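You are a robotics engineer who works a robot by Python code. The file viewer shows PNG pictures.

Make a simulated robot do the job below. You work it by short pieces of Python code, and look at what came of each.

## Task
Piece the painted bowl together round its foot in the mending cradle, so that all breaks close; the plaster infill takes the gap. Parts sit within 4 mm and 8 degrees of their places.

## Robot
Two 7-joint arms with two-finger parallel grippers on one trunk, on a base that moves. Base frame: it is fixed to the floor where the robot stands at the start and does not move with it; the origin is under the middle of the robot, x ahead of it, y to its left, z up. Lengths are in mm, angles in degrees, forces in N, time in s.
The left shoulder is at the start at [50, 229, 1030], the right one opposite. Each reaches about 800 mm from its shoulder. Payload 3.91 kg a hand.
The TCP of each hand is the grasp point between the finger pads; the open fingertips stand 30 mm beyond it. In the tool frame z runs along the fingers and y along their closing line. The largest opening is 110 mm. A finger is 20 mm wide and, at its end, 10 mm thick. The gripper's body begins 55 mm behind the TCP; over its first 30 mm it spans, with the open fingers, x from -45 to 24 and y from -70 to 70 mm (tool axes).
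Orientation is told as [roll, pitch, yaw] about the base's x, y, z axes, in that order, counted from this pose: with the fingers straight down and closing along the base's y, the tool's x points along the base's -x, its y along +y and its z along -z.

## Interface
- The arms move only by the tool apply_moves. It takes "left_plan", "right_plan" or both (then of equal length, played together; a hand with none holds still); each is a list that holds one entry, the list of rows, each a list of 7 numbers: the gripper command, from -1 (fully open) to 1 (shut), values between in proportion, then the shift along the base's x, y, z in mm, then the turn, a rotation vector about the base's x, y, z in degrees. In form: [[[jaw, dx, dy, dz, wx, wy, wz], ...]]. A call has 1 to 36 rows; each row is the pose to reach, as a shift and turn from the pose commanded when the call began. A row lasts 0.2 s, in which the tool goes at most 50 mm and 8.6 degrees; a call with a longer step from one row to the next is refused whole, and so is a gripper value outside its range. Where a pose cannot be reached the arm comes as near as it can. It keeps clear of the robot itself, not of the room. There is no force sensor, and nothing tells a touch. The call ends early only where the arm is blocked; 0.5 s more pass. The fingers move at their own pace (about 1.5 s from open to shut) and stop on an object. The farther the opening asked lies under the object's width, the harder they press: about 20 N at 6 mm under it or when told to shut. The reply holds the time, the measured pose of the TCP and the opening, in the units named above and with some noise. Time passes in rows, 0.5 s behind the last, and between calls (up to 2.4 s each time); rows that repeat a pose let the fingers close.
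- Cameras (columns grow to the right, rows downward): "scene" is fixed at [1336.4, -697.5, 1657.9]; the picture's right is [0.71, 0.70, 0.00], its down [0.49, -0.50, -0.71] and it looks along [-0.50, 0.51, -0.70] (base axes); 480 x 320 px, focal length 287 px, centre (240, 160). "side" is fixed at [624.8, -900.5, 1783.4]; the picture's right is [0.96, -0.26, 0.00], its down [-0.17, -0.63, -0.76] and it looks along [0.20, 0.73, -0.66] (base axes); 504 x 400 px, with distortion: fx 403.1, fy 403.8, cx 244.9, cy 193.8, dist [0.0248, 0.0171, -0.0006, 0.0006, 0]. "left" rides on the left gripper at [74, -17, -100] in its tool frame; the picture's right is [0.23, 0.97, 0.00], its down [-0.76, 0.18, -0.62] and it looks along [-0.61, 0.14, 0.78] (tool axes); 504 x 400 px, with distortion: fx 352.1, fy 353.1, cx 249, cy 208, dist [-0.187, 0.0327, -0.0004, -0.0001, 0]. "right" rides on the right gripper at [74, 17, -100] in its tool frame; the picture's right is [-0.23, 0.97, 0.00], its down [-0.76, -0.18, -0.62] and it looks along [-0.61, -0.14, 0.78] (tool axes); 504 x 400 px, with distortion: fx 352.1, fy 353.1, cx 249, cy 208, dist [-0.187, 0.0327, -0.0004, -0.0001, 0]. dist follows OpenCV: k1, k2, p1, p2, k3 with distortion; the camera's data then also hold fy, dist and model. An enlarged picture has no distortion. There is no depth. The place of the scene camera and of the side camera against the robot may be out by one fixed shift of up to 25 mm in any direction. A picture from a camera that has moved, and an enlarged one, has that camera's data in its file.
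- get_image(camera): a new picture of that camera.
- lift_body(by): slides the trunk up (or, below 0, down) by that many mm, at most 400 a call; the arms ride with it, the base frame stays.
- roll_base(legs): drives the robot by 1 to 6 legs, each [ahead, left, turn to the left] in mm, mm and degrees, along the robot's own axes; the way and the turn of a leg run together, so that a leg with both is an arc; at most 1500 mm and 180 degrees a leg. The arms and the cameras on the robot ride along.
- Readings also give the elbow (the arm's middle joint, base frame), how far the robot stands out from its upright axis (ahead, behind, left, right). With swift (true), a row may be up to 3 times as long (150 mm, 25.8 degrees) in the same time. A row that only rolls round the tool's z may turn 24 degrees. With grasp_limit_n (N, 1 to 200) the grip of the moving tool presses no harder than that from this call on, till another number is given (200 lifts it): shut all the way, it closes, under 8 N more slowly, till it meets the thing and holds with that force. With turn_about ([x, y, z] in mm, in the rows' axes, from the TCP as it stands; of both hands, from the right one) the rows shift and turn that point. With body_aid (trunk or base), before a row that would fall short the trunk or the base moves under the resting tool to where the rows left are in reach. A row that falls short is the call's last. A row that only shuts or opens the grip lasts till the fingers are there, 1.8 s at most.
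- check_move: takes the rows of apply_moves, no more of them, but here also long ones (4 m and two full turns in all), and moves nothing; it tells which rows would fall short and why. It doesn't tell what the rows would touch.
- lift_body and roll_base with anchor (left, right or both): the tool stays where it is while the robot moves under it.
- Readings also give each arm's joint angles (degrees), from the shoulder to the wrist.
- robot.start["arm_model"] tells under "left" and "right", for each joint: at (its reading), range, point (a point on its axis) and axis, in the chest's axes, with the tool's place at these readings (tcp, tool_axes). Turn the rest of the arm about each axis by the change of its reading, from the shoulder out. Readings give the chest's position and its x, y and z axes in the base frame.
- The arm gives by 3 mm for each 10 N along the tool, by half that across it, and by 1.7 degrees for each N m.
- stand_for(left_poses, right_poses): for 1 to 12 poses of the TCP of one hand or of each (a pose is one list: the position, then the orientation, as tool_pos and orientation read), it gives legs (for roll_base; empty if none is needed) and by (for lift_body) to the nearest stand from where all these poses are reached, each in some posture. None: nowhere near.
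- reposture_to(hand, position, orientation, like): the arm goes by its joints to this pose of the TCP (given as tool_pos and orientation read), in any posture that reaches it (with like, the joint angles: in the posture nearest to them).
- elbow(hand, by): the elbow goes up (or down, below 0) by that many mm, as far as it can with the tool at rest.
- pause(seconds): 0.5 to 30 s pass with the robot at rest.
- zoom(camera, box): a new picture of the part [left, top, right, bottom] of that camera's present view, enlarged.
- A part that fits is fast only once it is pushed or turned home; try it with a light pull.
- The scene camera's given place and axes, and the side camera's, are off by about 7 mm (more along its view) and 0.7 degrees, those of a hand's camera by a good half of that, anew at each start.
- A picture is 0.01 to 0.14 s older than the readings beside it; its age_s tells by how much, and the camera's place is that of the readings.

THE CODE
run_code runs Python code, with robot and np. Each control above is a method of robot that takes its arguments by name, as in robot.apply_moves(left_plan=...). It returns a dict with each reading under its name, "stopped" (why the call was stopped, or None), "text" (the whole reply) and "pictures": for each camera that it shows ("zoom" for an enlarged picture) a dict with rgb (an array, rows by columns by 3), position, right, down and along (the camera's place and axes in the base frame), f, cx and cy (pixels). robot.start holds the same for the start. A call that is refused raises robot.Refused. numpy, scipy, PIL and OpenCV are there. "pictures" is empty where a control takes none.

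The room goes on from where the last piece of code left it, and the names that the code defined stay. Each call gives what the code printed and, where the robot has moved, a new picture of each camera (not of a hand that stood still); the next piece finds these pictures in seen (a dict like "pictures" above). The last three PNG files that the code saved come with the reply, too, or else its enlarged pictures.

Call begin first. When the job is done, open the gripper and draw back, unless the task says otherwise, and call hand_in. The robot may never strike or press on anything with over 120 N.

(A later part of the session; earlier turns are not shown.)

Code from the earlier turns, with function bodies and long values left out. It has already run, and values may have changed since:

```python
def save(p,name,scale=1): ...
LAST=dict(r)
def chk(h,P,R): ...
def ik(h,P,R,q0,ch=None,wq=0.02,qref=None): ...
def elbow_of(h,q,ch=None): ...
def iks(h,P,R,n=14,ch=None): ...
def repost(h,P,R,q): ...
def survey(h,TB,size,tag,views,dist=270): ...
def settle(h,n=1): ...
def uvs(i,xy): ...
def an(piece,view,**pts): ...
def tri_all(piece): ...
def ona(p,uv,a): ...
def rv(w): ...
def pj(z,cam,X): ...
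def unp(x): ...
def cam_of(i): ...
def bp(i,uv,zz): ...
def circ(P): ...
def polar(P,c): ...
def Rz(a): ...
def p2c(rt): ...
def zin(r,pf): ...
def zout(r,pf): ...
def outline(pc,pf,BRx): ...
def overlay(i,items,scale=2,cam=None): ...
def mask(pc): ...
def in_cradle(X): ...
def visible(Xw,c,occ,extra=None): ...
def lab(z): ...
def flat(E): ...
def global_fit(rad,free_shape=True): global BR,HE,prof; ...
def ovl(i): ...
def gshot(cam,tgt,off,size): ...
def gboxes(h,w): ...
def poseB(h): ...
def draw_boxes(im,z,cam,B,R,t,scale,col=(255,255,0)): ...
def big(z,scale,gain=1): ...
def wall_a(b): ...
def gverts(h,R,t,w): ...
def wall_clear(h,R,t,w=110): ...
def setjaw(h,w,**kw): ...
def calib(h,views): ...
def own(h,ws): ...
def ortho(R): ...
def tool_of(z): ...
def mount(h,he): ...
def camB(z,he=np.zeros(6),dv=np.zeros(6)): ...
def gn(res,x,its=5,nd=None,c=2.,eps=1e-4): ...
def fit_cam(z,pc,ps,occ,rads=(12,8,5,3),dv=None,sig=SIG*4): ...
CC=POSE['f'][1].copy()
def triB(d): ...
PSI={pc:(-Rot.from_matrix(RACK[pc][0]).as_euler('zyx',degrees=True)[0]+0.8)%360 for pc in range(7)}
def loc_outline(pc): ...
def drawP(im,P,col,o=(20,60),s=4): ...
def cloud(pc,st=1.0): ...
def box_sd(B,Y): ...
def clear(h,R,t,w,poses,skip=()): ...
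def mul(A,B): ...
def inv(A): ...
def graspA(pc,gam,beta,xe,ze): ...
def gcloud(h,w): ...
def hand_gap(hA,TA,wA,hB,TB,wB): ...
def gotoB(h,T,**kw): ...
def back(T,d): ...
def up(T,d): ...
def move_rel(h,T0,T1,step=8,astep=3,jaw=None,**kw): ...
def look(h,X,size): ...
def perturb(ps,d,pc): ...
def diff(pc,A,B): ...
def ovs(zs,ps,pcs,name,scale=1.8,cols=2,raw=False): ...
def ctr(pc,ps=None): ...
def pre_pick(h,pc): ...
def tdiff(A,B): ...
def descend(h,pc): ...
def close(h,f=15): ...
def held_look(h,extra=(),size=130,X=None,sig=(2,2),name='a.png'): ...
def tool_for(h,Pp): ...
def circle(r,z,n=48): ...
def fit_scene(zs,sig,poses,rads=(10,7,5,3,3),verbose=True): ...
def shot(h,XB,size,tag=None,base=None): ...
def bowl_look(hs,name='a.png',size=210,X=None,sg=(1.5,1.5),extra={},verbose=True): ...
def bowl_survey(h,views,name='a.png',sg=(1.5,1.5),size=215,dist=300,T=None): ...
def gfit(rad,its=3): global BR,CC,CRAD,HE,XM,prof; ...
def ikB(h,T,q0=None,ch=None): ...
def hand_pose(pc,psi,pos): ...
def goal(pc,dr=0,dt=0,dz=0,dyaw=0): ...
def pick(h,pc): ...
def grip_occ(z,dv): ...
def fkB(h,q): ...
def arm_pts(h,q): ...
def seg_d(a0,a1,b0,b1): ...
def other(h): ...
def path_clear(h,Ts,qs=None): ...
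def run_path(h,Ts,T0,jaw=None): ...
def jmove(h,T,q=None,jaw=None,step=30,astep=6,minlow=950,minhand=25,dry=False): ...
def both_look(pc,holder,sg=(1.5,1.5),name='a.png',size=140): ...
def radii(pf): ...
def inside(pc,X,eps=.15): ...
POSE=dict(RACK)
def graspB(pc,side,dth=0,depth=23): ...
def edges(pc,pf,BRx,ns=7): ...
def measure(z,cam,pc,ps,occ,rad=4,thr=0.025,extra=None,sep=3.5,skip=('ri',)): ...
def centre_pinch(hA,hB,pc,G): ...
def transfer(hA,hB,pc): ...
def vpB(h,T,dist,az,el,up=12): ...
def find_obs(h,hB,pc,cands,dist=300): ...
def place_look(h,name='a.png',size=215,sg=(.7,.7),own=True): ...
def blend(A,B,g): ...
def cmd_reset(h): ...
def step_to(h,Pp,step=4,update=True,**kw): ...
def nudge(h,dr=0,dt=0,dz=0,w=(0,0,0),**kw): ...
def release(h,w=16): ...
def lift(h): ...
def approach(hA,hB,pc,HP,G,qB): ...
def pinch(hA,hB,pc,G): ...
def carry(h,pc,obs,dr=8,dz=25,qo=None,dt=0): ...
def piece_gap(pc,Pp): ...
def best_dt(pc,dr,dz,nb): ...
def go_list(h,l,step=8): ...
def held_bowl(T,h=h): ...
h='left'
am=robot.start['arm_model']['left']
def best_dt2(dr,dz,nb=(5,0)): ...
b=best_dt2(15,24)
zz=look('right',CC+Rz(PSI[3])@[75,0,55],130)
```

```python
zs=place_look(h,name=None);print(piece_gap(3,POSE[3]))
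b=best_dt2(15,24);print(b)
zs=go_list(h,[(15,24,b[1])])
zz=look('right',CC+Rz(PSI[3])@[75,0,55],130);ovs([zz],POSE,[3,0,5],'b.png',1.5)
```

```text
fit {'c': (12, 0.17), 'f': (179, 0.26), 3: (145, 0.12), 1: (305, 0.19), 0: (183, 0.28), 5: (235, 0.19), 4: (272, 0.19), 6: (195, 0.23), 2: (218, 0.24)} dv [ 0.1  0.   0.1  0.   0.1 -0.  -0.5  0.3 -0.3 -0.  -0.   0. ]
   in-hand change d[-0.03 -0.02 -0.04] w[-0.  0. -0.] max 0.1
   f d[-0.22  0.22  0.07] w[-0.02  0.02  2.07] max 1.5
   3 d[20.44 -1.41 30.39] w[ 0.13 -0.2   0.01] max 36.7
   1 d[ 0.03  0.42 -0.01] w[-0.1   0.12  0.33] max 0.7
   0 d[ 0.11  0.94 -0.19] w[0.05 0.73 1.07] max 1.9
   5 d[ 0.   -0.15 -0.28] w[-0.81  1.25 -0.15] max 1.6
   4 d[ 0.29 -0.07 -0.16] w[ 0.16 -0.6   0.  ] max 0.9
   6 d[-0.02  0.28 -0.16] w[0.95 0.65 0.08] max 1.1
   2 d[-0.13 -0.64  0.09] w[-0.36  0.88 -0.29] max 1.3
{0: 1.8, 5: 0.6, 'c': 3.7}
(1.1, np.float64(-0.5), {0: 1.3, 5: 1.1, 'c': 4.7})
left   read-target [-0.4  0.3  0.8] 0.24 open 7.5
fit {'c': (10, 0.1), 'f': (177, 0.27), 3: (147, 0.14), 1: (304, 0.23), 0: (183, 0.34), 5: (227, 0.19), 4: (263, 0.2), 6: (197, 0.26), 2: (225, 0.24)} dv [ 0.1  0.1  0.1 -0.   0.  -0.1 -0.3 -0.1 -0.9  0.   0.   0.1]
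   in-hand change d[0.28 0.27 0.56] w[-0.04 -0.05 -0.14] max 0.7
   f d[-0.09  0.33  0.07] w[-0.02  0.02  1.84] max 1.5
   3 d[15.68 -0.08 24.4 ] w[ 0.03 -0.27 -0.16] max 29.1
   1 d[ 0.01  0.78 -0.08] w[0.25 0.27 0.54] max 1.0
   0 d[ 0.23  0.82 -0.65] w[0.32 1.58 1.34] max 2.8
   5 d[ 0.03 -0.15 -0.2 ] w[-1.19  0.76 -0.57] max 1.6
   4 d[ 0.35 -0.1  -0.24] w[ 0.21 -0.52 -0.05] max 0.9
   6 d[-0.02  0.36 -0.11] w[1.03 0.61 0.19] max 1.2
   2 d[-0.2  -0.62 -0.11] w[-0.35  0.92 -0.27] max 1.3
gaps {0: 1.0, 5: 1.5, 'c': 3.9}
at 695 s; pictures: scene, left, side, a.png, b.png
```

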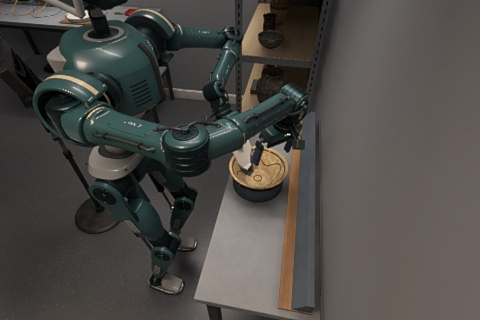

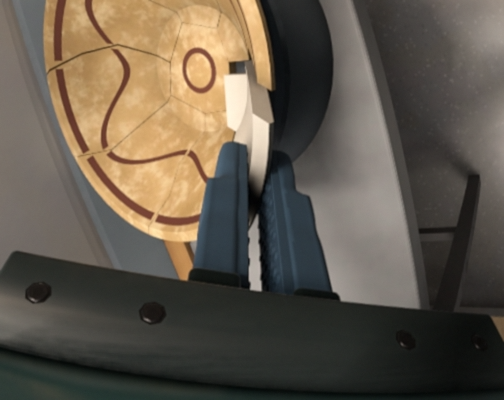

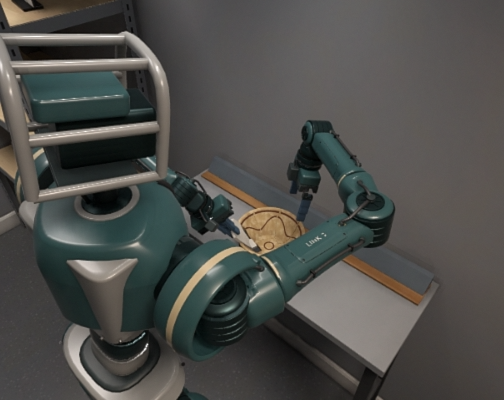

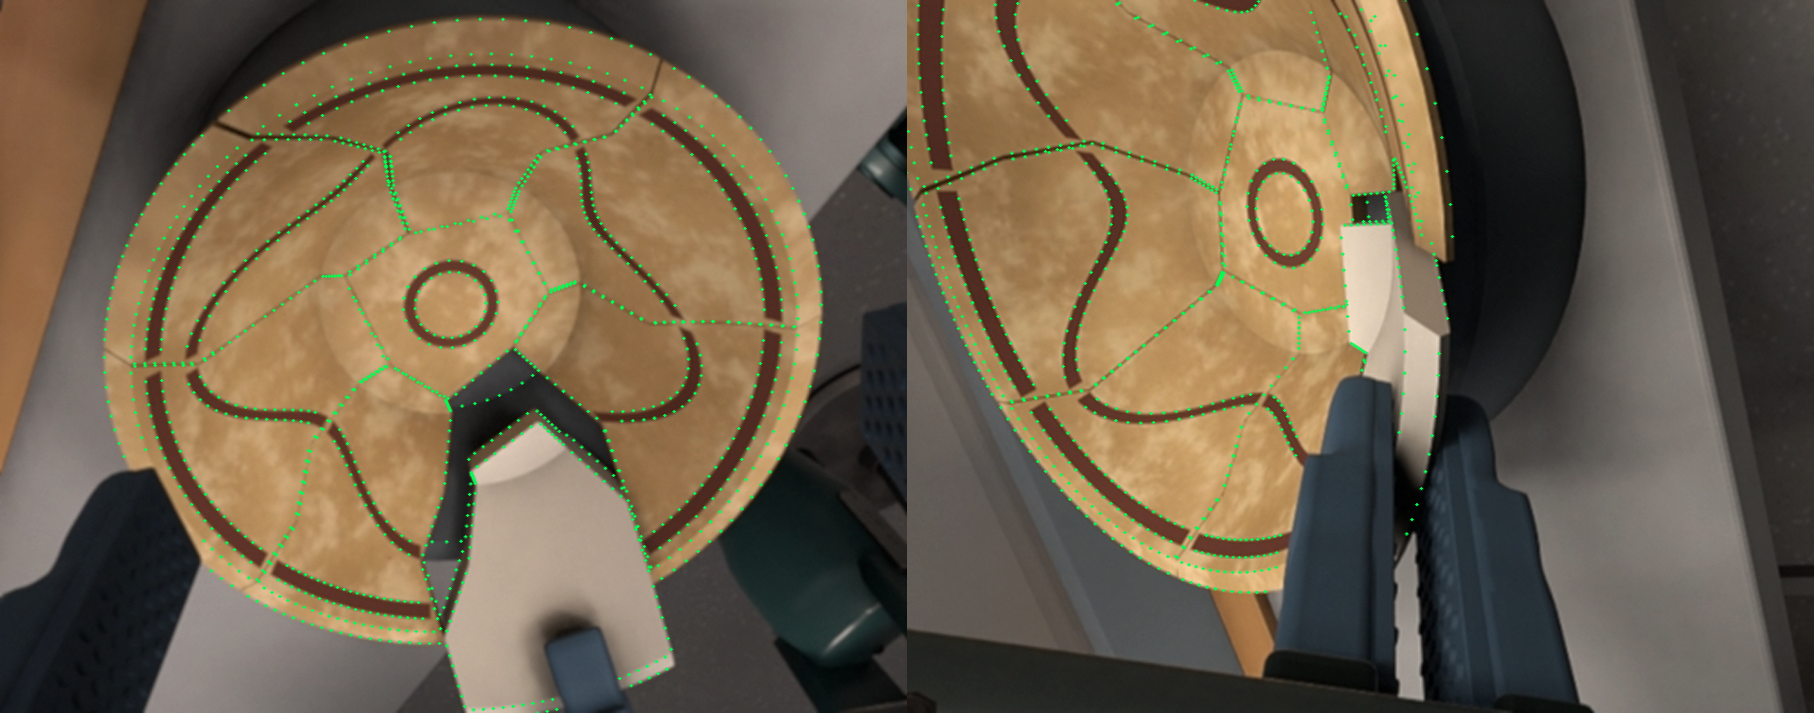

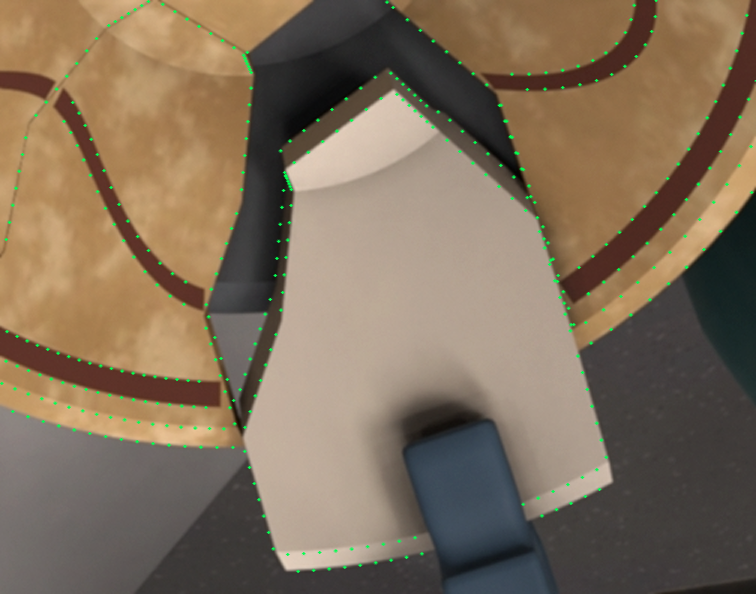

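```python
def grab(): return look('right',CC+Rz(PSI[3])@[12,0,35],215)
zref=grab()
zs=go_list(h,[(10,17,-.5),(5.5,10.5,-.3)])
zz=look('right',CC+Rz(PSI[3])@[65,0,40],130);ovs([zz],POSE,[3,0,5],'b.png',1.5)
```

```text
left   read-target [ 1.4 -0.5  0.1] 0.31 open 7.5
fit {'c': (11, 0.79), 'f': (175, 0.26), 3: (156, 0.14), 1: (308, 0.21), 0: (182, 0.24), 5: (229, 0.19), 4: (259, 0.19), 6: (199, 0.29), 2: (234, 0.24)} dv [ 0.2  0.  -0.1  0.   0.  -0.1 -1.1 -0.5 -0.3 -0.  -0.   0. ]
   in-hand change d[0.08 0.05 0.08] w[-0.04 -0.06  0.02] max 0.2
   f d[0.09 0.39 0.08] w[-0.02  0.02  1.98] max 1.6
   3 d[ 9.55 -0.05 17.09] w[ 0.01 -0.29 -0.13] max 19.7
   1 d[ 0.1   0.72 -0.07] w[-0.    0.35  0.72] max 1.3
   0 d[-0.05  0.3  -0.56] w[0.75 1.48 0.96] max 2.3
   5 d[ 0.01 -0.3  -0.17] w[-1.18  0.68 -0.45] max 1.4
   4 d[ 0.5  -0.12 -0.32] w[ 0.12 -0.52 -0.06] max 1.1
   6 d[-0.15  0.43 -0.31] w[1.02 0.64 0.18] max 1.3
   2 d[-0.16 -0.38 -0.13] w[-0.34  0.95 -0.19] max 1.2
gaps {0: 0.4, 5: 1.1, 'c': 4.6}
left   read-target [ 1.2 -1.3  0.3] 0.24 open 7.5
fit {'c': (4, 0.33), 'f': (179, 0.25), 3: (150, 0.11), 1: (308, 0.27), 0: (181, 0.23), 5: (218, 0.18), 4: (245, 0.18), 6: (204, 0.29), 2: (243, 0.22)} dv [ 0.2 -0.   0.2 -0.  -0.  -0.1 -0.4  0.4 -0.1  0.   0.   0. ]
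   in-hand change d[-0.15 -0.13 -0.13] w[ 0.04  0.06 -0.1 ] max 0.3
   f d[0.13 0.22 0.08] w[-0.02  0.02  2.  ] max 1.4
   3 d[ 5.13 -0.61 10.01] w[-0.03  0.12 -0.13] max 11.3
   1 d[0.07 0.76 0.03] w[0.35 0.54 0.62] max 1.2
   0 d[-0.02  0.49 -0.55] w[0.8  1.54 0.89] max 2.3
   5 d[-0.19 -0.39 -0.19] w[-1.05  1.21 -0.29] max 1.6
   4 d[ 0.44 -0.14 -0.28] w[ 0.19 -0.53  0.11] max 1.1
   6 d[-0.02  0.53 -0.33] w[1.18 0.8  0.2 ] max 1.5
   2 d[ 0.02 -0.36 -0.12] w[-0.32  0.93 -0.08] max 1.0
gaps {0: 1.1, 5: 0.5, 'f': 4.7, 'c': 3.6}
at 697 s; pictures: scene, left, side, a.png, b.png
```

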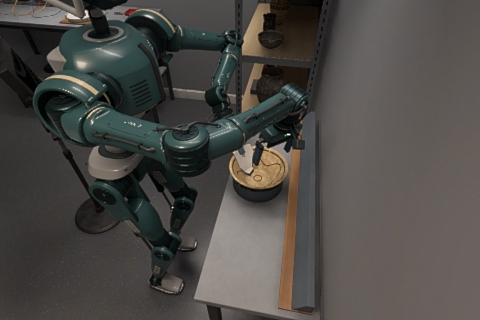

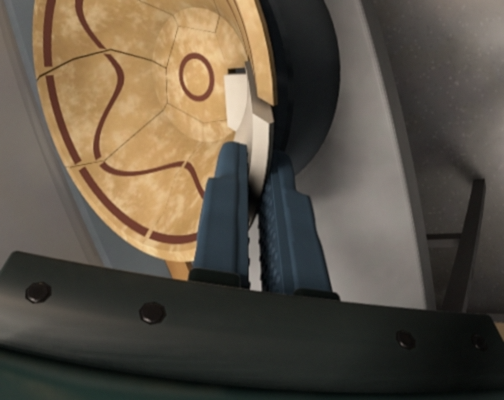

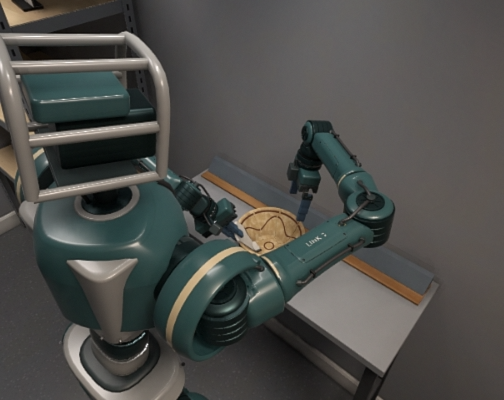

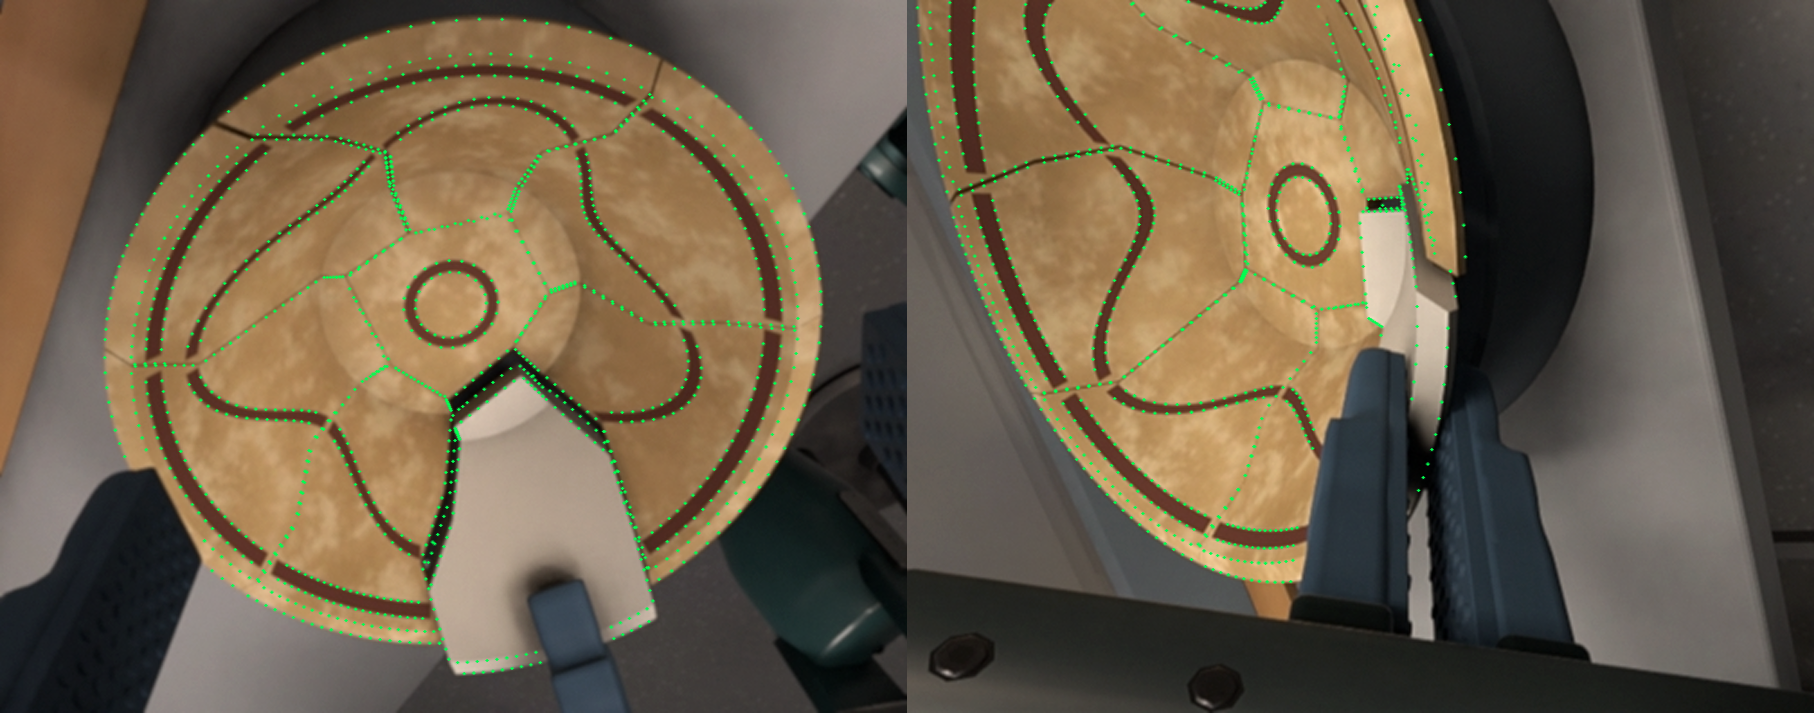

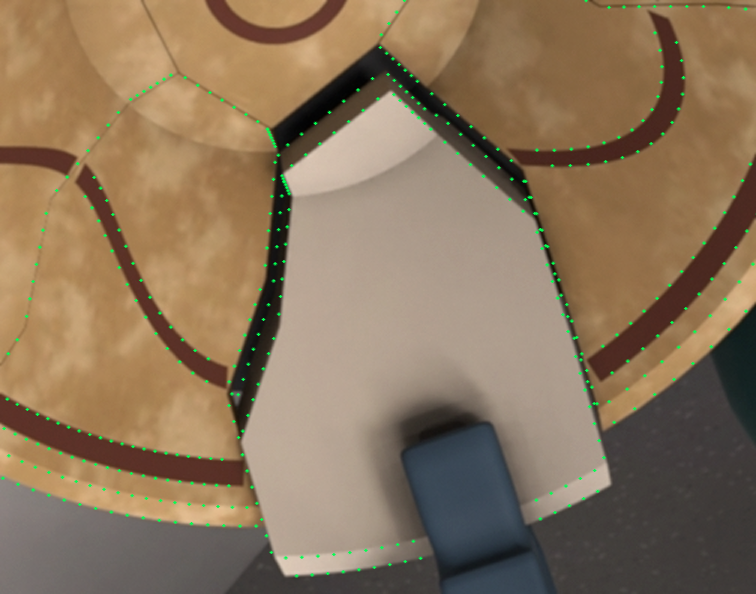

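```python
zs=go_list(h,[(2.8,5.2,-.1),(1.0,2.0,0)])
zz=look('right',CC+Rz(PSI[3])@[60,0,35],130);save([zz],'b.png',1.5)
```

```text
left   read-target [-0.6 -2.4  0.7] 0.24 open 7.5
fit {'f': (176, 0.29), 3: (138, 0.19), 1: (311, 0.29), 0: (174, 0.26), 5: (231, 0.18), 4: (239, 0.17), 6: (206, 0.27), 2: (243, 0.21)} dv [ 0.2 -0.1  0.1 -0.   0.  -0.1  0.2  0.4 -0.6  0.  -0.   0.1]
   in-hand change d[ 0.14 -0.    0.18] w[ 0.03 -0.03 -0.28] max 0.4
   f d[0.13 0.08 0.08] w[-0.02  0.02  2.01] max 1.3
   3 d[2.79 0.04 5.8 ] w[-0.01  0.08 -0.41] max 6.6
   1 d[ 0.03  0.68 -0.06] w[0.34 0.57 0.69] max 1.2
   0 d[ 0.    0.58 -0.52] w[0.95 1.41 0.92] max 2.4
   5 d[-0.28 -0.32 -0.2 ] w[-1.16  0.37 -0.4 ] max 1.1
   4 d[ 0.33  0.1  -0.52] w[-0.17 -0.36  0.36] max 1.0
   6 d[ 0.11  0.54 -0.29] w[1.12 0.72 0.16] max 1.4
   2 d[ 0.08 -0.5  -0.19] w[-0.33  0.91 -0.14] max 1.1
gaps {0: 0.6, 5: 0.5, 'f': 2.3, 'c': 2.4}
left   read-target [0.3 0.  1.3] 0.11 open 7.5
fit {'c': (1, 2.3), 'f': (173, 0.38), 3: (126, 0.18), 1: (309, 0.21), 0: (174, 0.25), 5: (207, 0.18), 4: (247, 0.17), 6: (204, 0.26), 2: (243, 0.22)} dv [ 0.4 -0.1  0.2  0.   0.  -0.1 -0.2 -0.4 -0.5 -0.  -0.   0.1]
   in-hand change d[ 0.06  0.06 -0.09] w[ 0.02 -0.09  0.23] max 0.2
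   f d[0.08 0.39 0.08] w[-0.02  0.02  1.01] max 1.0
   3 d[ 0.98 -0.1   2.3 ] w[0.02 0.02 0.26] max 2.6
   1 d[ 0.17  0.68 -0.05] w[0.12 0.38 0.62] max 1.2
   0 d[ 0.13  0.46 -0.5 ] w[1.01 1.37 1.14] max 2.6
   5 d[ 0.18 -0.22 -0.16] w[-1.45 -0.05 -0.63] max 1.3
   4 d[ 0.48 -0.03 -0.33] w[ 0.13 -0.46  0.18] max 1.1
   6 d[-0.01  0.25 -0.65] w[0.96 0.72 0.27] max 1.7
   2 d[-0.03 -0.49 -0.07] w[-0.33  0.94 -0.25] max 1.1
gaps {0: 0.9, 5: 0.5, 'f': 0.8, 'c': 1.2}
Traceback (most recent call last):
  File "code104", line 2, in <module>
    zz=look('right',CC+Rz(PSI[3])@[60,0,35],130);save([zz],'b.png',1.5)
                                                 ~~~~^^^^^^^^^^^^^^^^^^
  File "code1", line 5, in save
    im=Image.fromarray(np.asarray(p['rgb'] if isinstance(p,dict) else p).astype(np.uint8))
                       ~~~~~~~~~~~~~~~~~~~~~~~~~~~~~~~~~~~~~~~~~~~~~~~~~~~~~~~~^^^^^^^^^^
TypeError: int() argument must be a string, a bytes-like object or a real number, not 'dict'
at 699 s; pictures: scene, left, side, a.png
```

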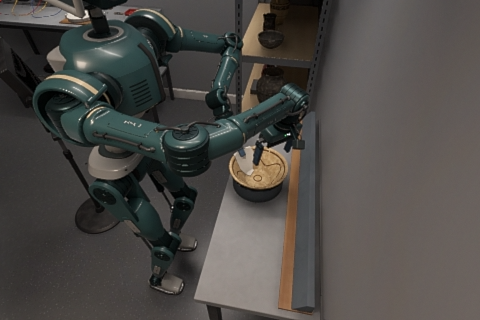

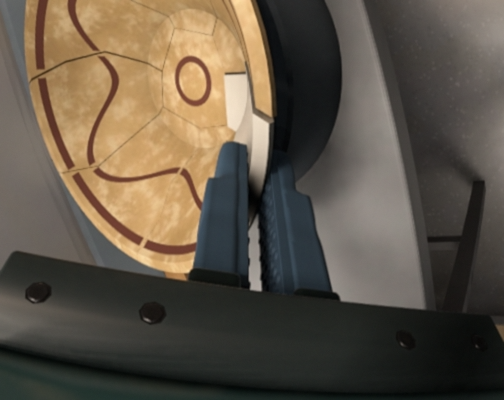

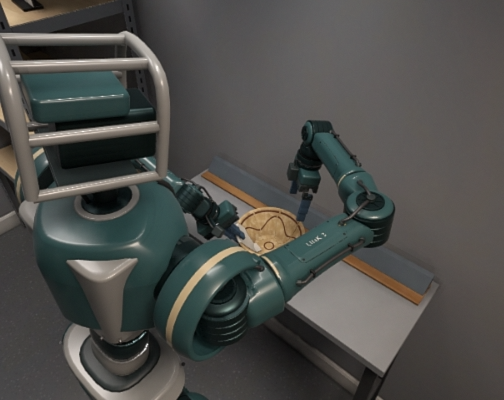

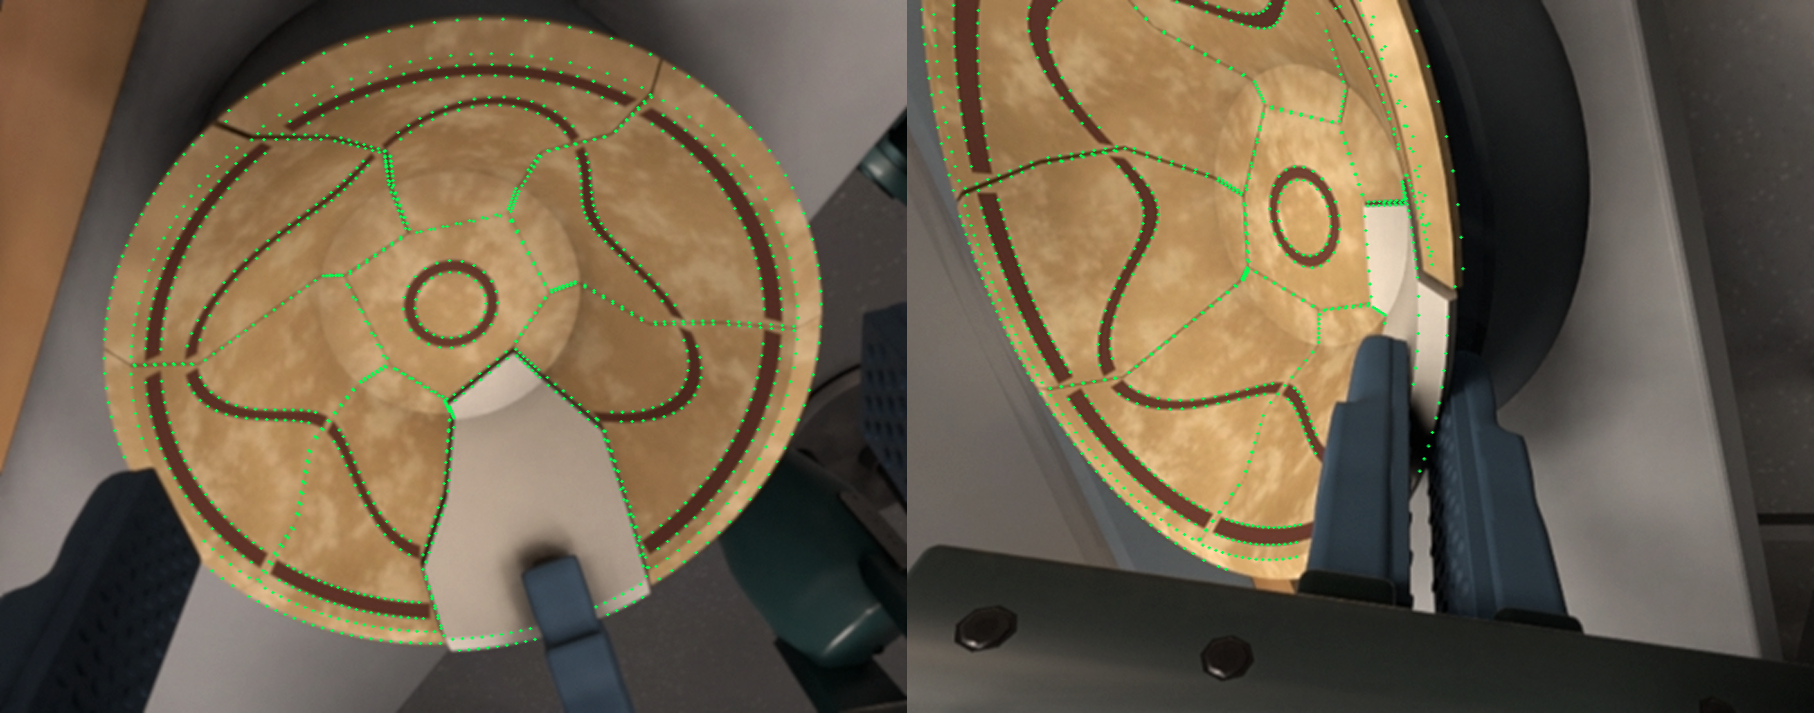

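```python
zs=nudge(h,dr=-.8,dt=0,dz=-1.9)
print(piece_gap(3,POSE[3]))
zz=look('right',CC+Rz(PSI[3])@[60,0,35],130);save(zz,'b.png',1.5)
```

```text
left   read-target [ 0.1 -1.1  2.2] 0.14 open 7.5
fit {'f': (176, 0.25), 3: (129, 0.24), 1: (310, 0.23), 0: (171, 0.22), 5: (211, 0.15), 4: (241, 0.18), 6: (203, 0.27), 2: (242, 0.21)} dv [ 0.3 -0.1 -0.   0.   0.  -0.  -0.1  0.2 -1.5 -0.  -0.   0. ]
   in-hand change d[0.35 0.14 0.29] w[ 0.13 -0.12  0.3 ] max 0.6
   f d[0.07 0.14 0.08] w[-0.02  0.02  2.36] max 1.6
   3 d[0.18 0.62 1.01] w[ 0.12 -0.08  0.5 ] max 1.4
   1 d[ 0.17  0.65 -0.19] w[0.06 0.24 0.68] max 1.2
   0 d[ 0.01  0.29 -0.7 ] w[0.53 1.76 0.84] max 2.4
   5 d[-0.04 -0.37 -0.28] w[-1.26 -0.24 -0.98] max 1.2
   4 d[ 0.32  0.2  -0.54] w[-0.14 -0.32  0.44] max 1.0
   6 d[ 0.07  0.22 -0.93] w[0.91 0.7  0.29] max 1.9
   2 d[ 0.   -0.55 -0.25] w[-0.28  0.92 -0.27] max 1.2
{0: -0.7, 5: 1.3, 'f': -3.9, 'c': 0.9}
at 700 s; pictures: scene, side, a.png, b.png
```

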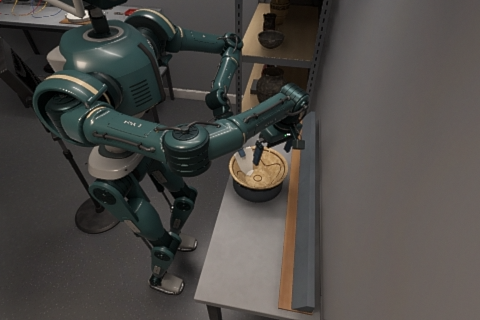

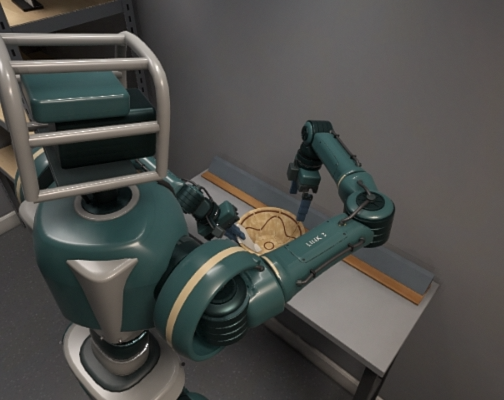

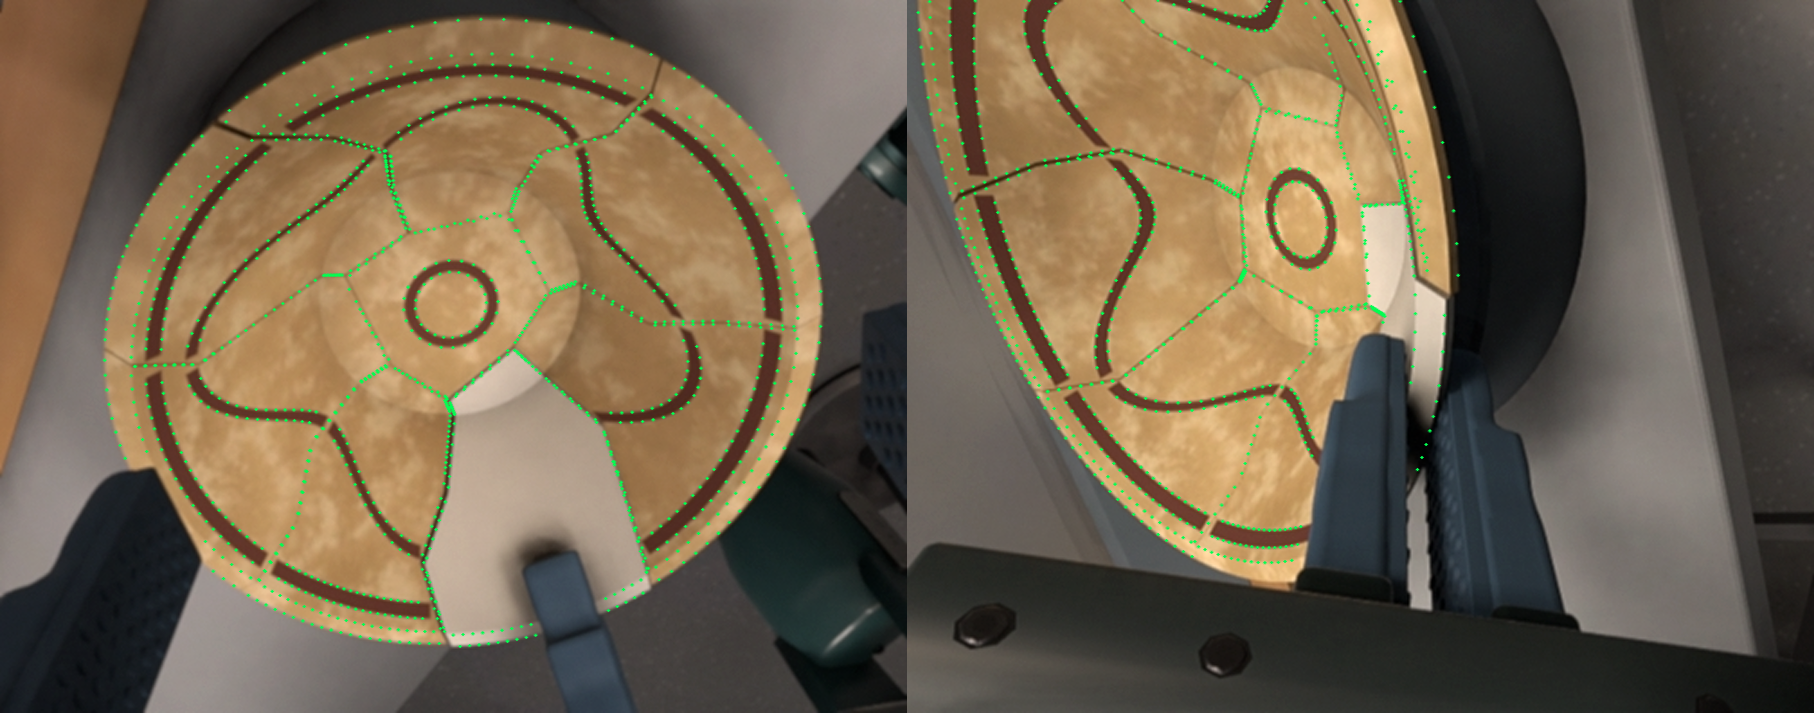

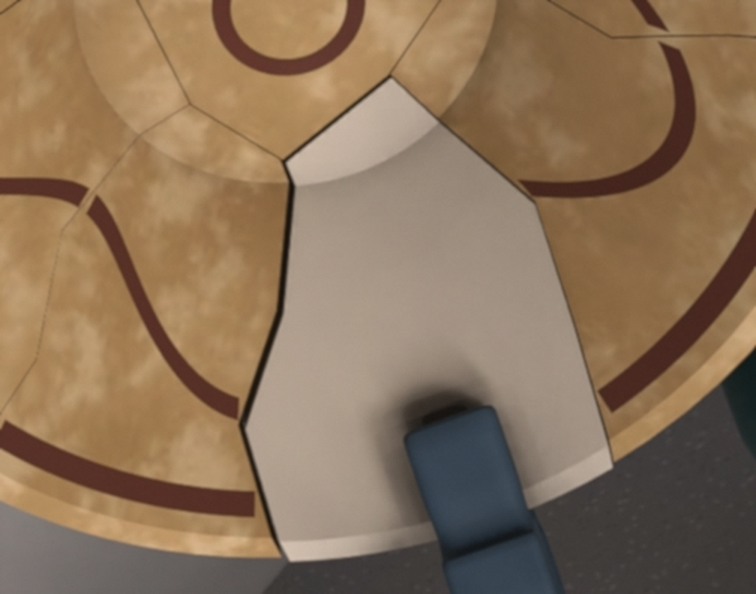

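```python
zs=nudge(h,dr=0,dt=-.9,dz=-.7,w=(0,0,-.3))
zz=look('right',CC+Rz(PSI[3])@[60,0,35],130);save(zz,'b.png',1.5)
```

```text
left   read-target [ 0.5 -1.6  1.4] 0.09 open 7.5
fit {'f': (171, 0.4), 3: (135, 0.19), 1: (307, 0.26), 0: (179, 0.32), 5: (211, 0.17), 4: (237, 0.15), 6: (205, 0.29), 2: (243, 0.23)} dv [ 0.2 -0.1  0.2 -0.   0.  -0.1 -0.4  0.  -0.1 -0.  -0.   0.1]
   in-hand change d[-0.28 -0.31 -0.22] w[-0.12  0.05 -0.38] max 0.7
   f d[0.14 0.15 0.08] w[-0.02  0.02  0.69] max 0.6
   3 d[-0.06 -0.73  0.2 ] w[ 0.14 -0.1   0.07] max 0.9
   1 d[-0.01  0.69 -0.06] w[0.35 0.59 0.56] max 1.1
   0 d[-0.09  0.19 -0.84] w[0.03 2.58 0.61] max 2.6
   5 d[ 0.02 -0.24 -0.17] w[-0.85 -0.03 -0.73] max 0.9
   4 d[ 0.4  -0.06 -0.46] w[ 0.06 -0.36  0.01] max 1.0
   6 d[ 0.07  0.35 -0.43] w[1.1  0.72 0.13] max 1.5
   2 d[ 0.05 -0.56 -0.09] w[-0.38  0.76 -0.21] max 1.0
at 702 s; pictures: scene, side, a.png, b.png
```

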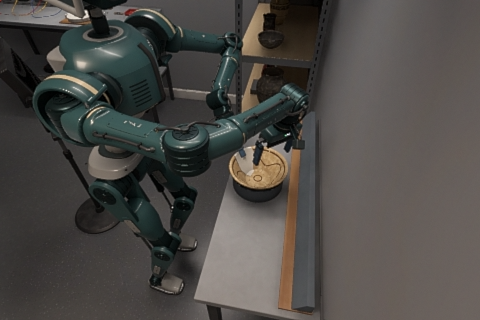

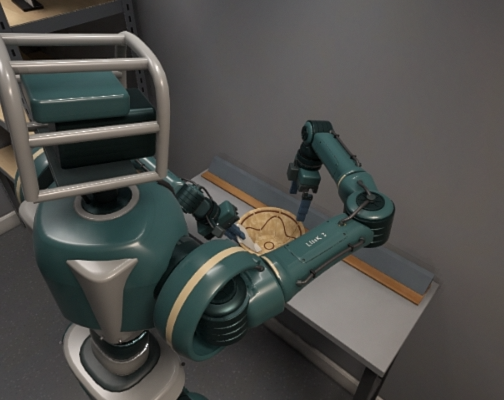

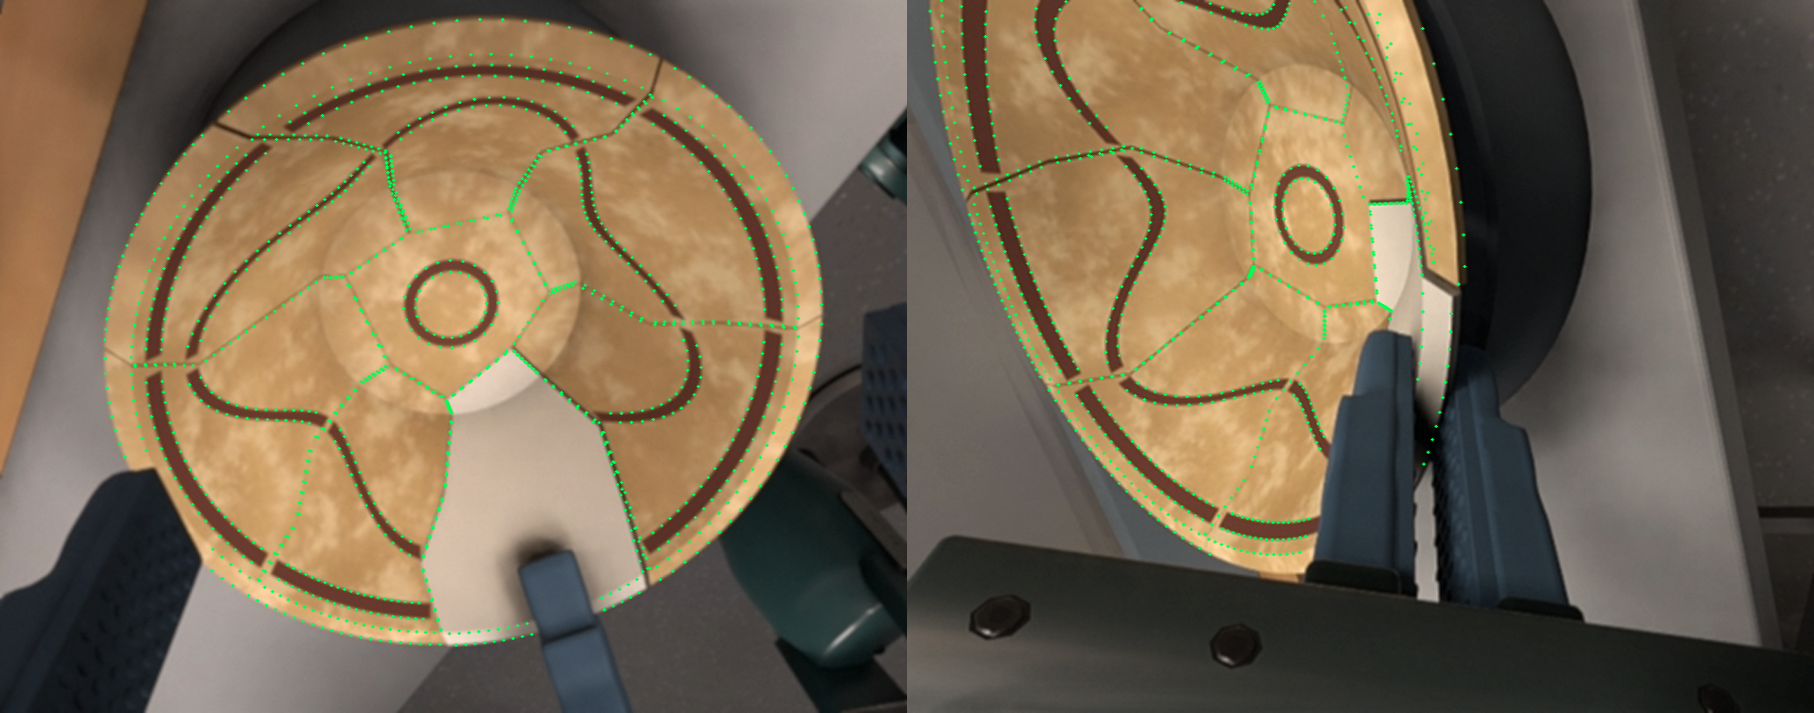

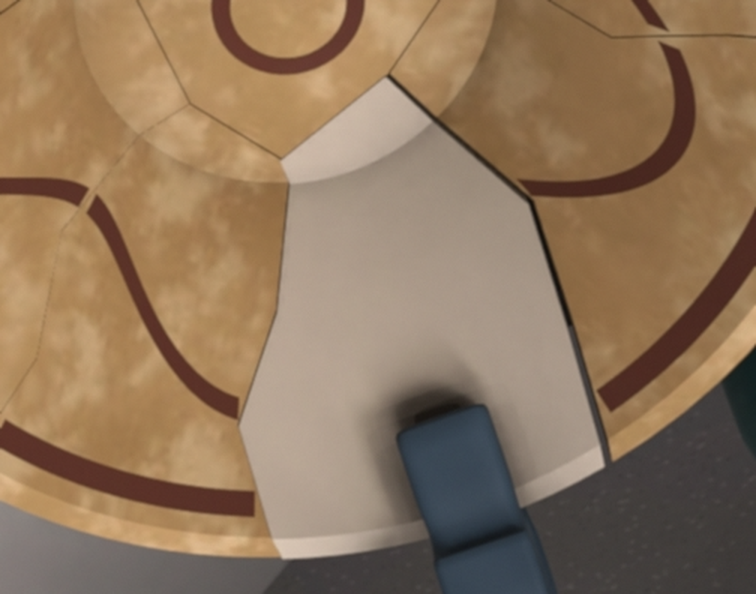

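```python
zs=nudge(h,dr=0.1,dt=.75,dz=0.1,name=None)
zz=look('right',CC+Rz(PSI[3])@[60,0,35],130);save(zz,'b.png',1.5)
```

```text
left   read-target [ 1.1 -0.9  1.3] 0.09 open 7.5
fit {'f': (170, 0.43), 3: (129, 0.18), 1: (307, 0.21), 0: (181, 0.31), 5: (214, 0.17), 4: (251, 0.16), 6: (210, 0.27), 2: (243, 0.23)} dv [ 0.2 -0.   0.2 -0.   0.  -0.1 -0.4 -0.  -0.  -0.  -0.   0.1]
   in-hand change d[-0.03 -0.03 -0.06] w[ 0.02  0.04 -0.07] max 0.1
   f d[0.15 0.22 0.08] w[-0.02  0.02  0.34] max 0.5
   3 d[-0.03 -0.74  0.21] w[ 0.07 -0.05  0.07] max 0.8
   1 d[ 0.09  0.63 -0.11] w[0.1  0.41 0.5 ] max 1.1
   0 d[-0.1   0.29 -0.92] w[-0.25  2.74  0.66] max 2.8
   5 d[ 0.12 -0.23 -0.13] w[-0.52 -0.12 -0.4 ] max 0.6
   4 d[ 0.47 -0.13 -0.41] w[ 0.14 -0.5   0.06] max 1.1
   6 d[-0.02  0.44 -0.24] w[1.11 0.71 0.11] max 1.3
   2 d[-0.01 -0.53 -0.08] w[-0.37  0.72 -0.25] max 1.0
at 703 s; pictures: scene, side, b.png
```

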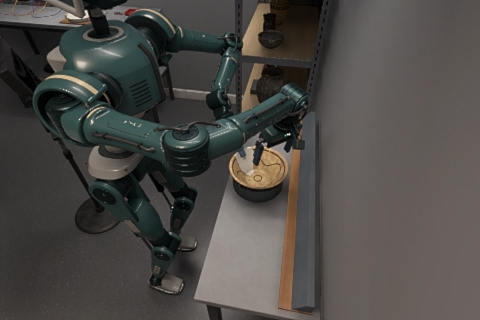

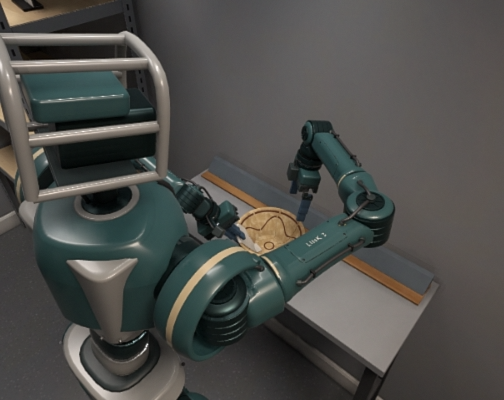

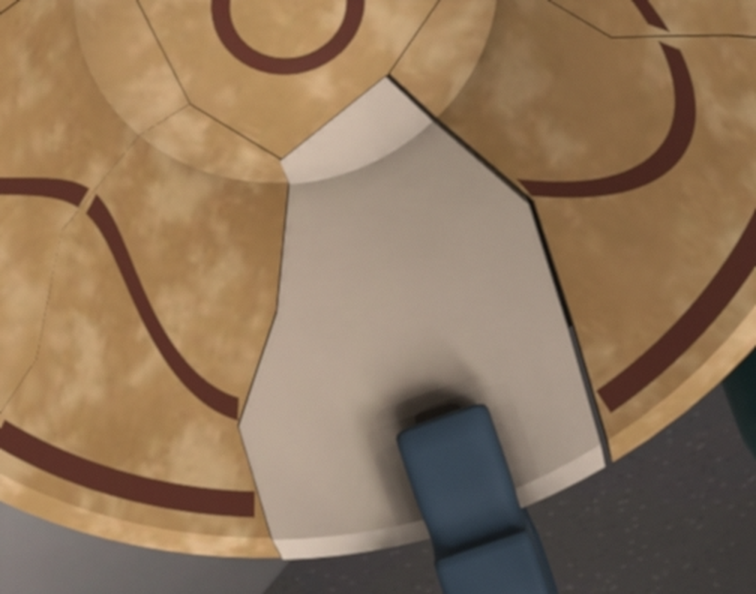

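```python
zs=release(h)
zz=look('right',CC+Rz(PSI[3])@[12,0,35],215);save(zz,'b.png',1.8)
```

```text
left   read-target [-0.5 -1.3  1. ] 0.11 open 16.2
fit {'c': (1, 1.16), 'f': (167, 0.38), 1: (293, 0.19), 0: (178, 0.29), 5: (215, 0.28), 4: (252, 0.17), 6: (213, 0.25), 2: (240, 0.23), 3: (139, 0.17)} dv [ 0.3 -0.1  0.6  0.  -0.  -0.1 -0.5 -0.1 -0.6 -0.   0.   0. ]
   f d[0.23 0.38 0.08] w[-0.02  0.02  0.37] max 0.6
   1 d[0.17 0.72 0.05] w[0.09 0.52 0.42] max 1.1
   0 d[-0.14  0.24 -0.83] w[-0.44  2.78  0.42] max 2.7
   5 d[ 0.41  0.17 -0.04] w[-0.49 -0.03  0.14] max 0.8
   4 d[ 0.71 -0.06 -0.26] w[ 0.17 -0.42 -0.01] max 1.1
   6 d[-0.09  0.51 -0.21] w[1.13 0.82 0.14] max 1.5
   2 d[-0.   -0.39  0.07] w[-0.34  0.78 -0.21] max 1.0
   3 d[ 0.37 -0.59 -0.13] w[0.06 0.5  0.02] max 1.0
at 706 s; pictures: scene, left, side, a.png, b.png
```

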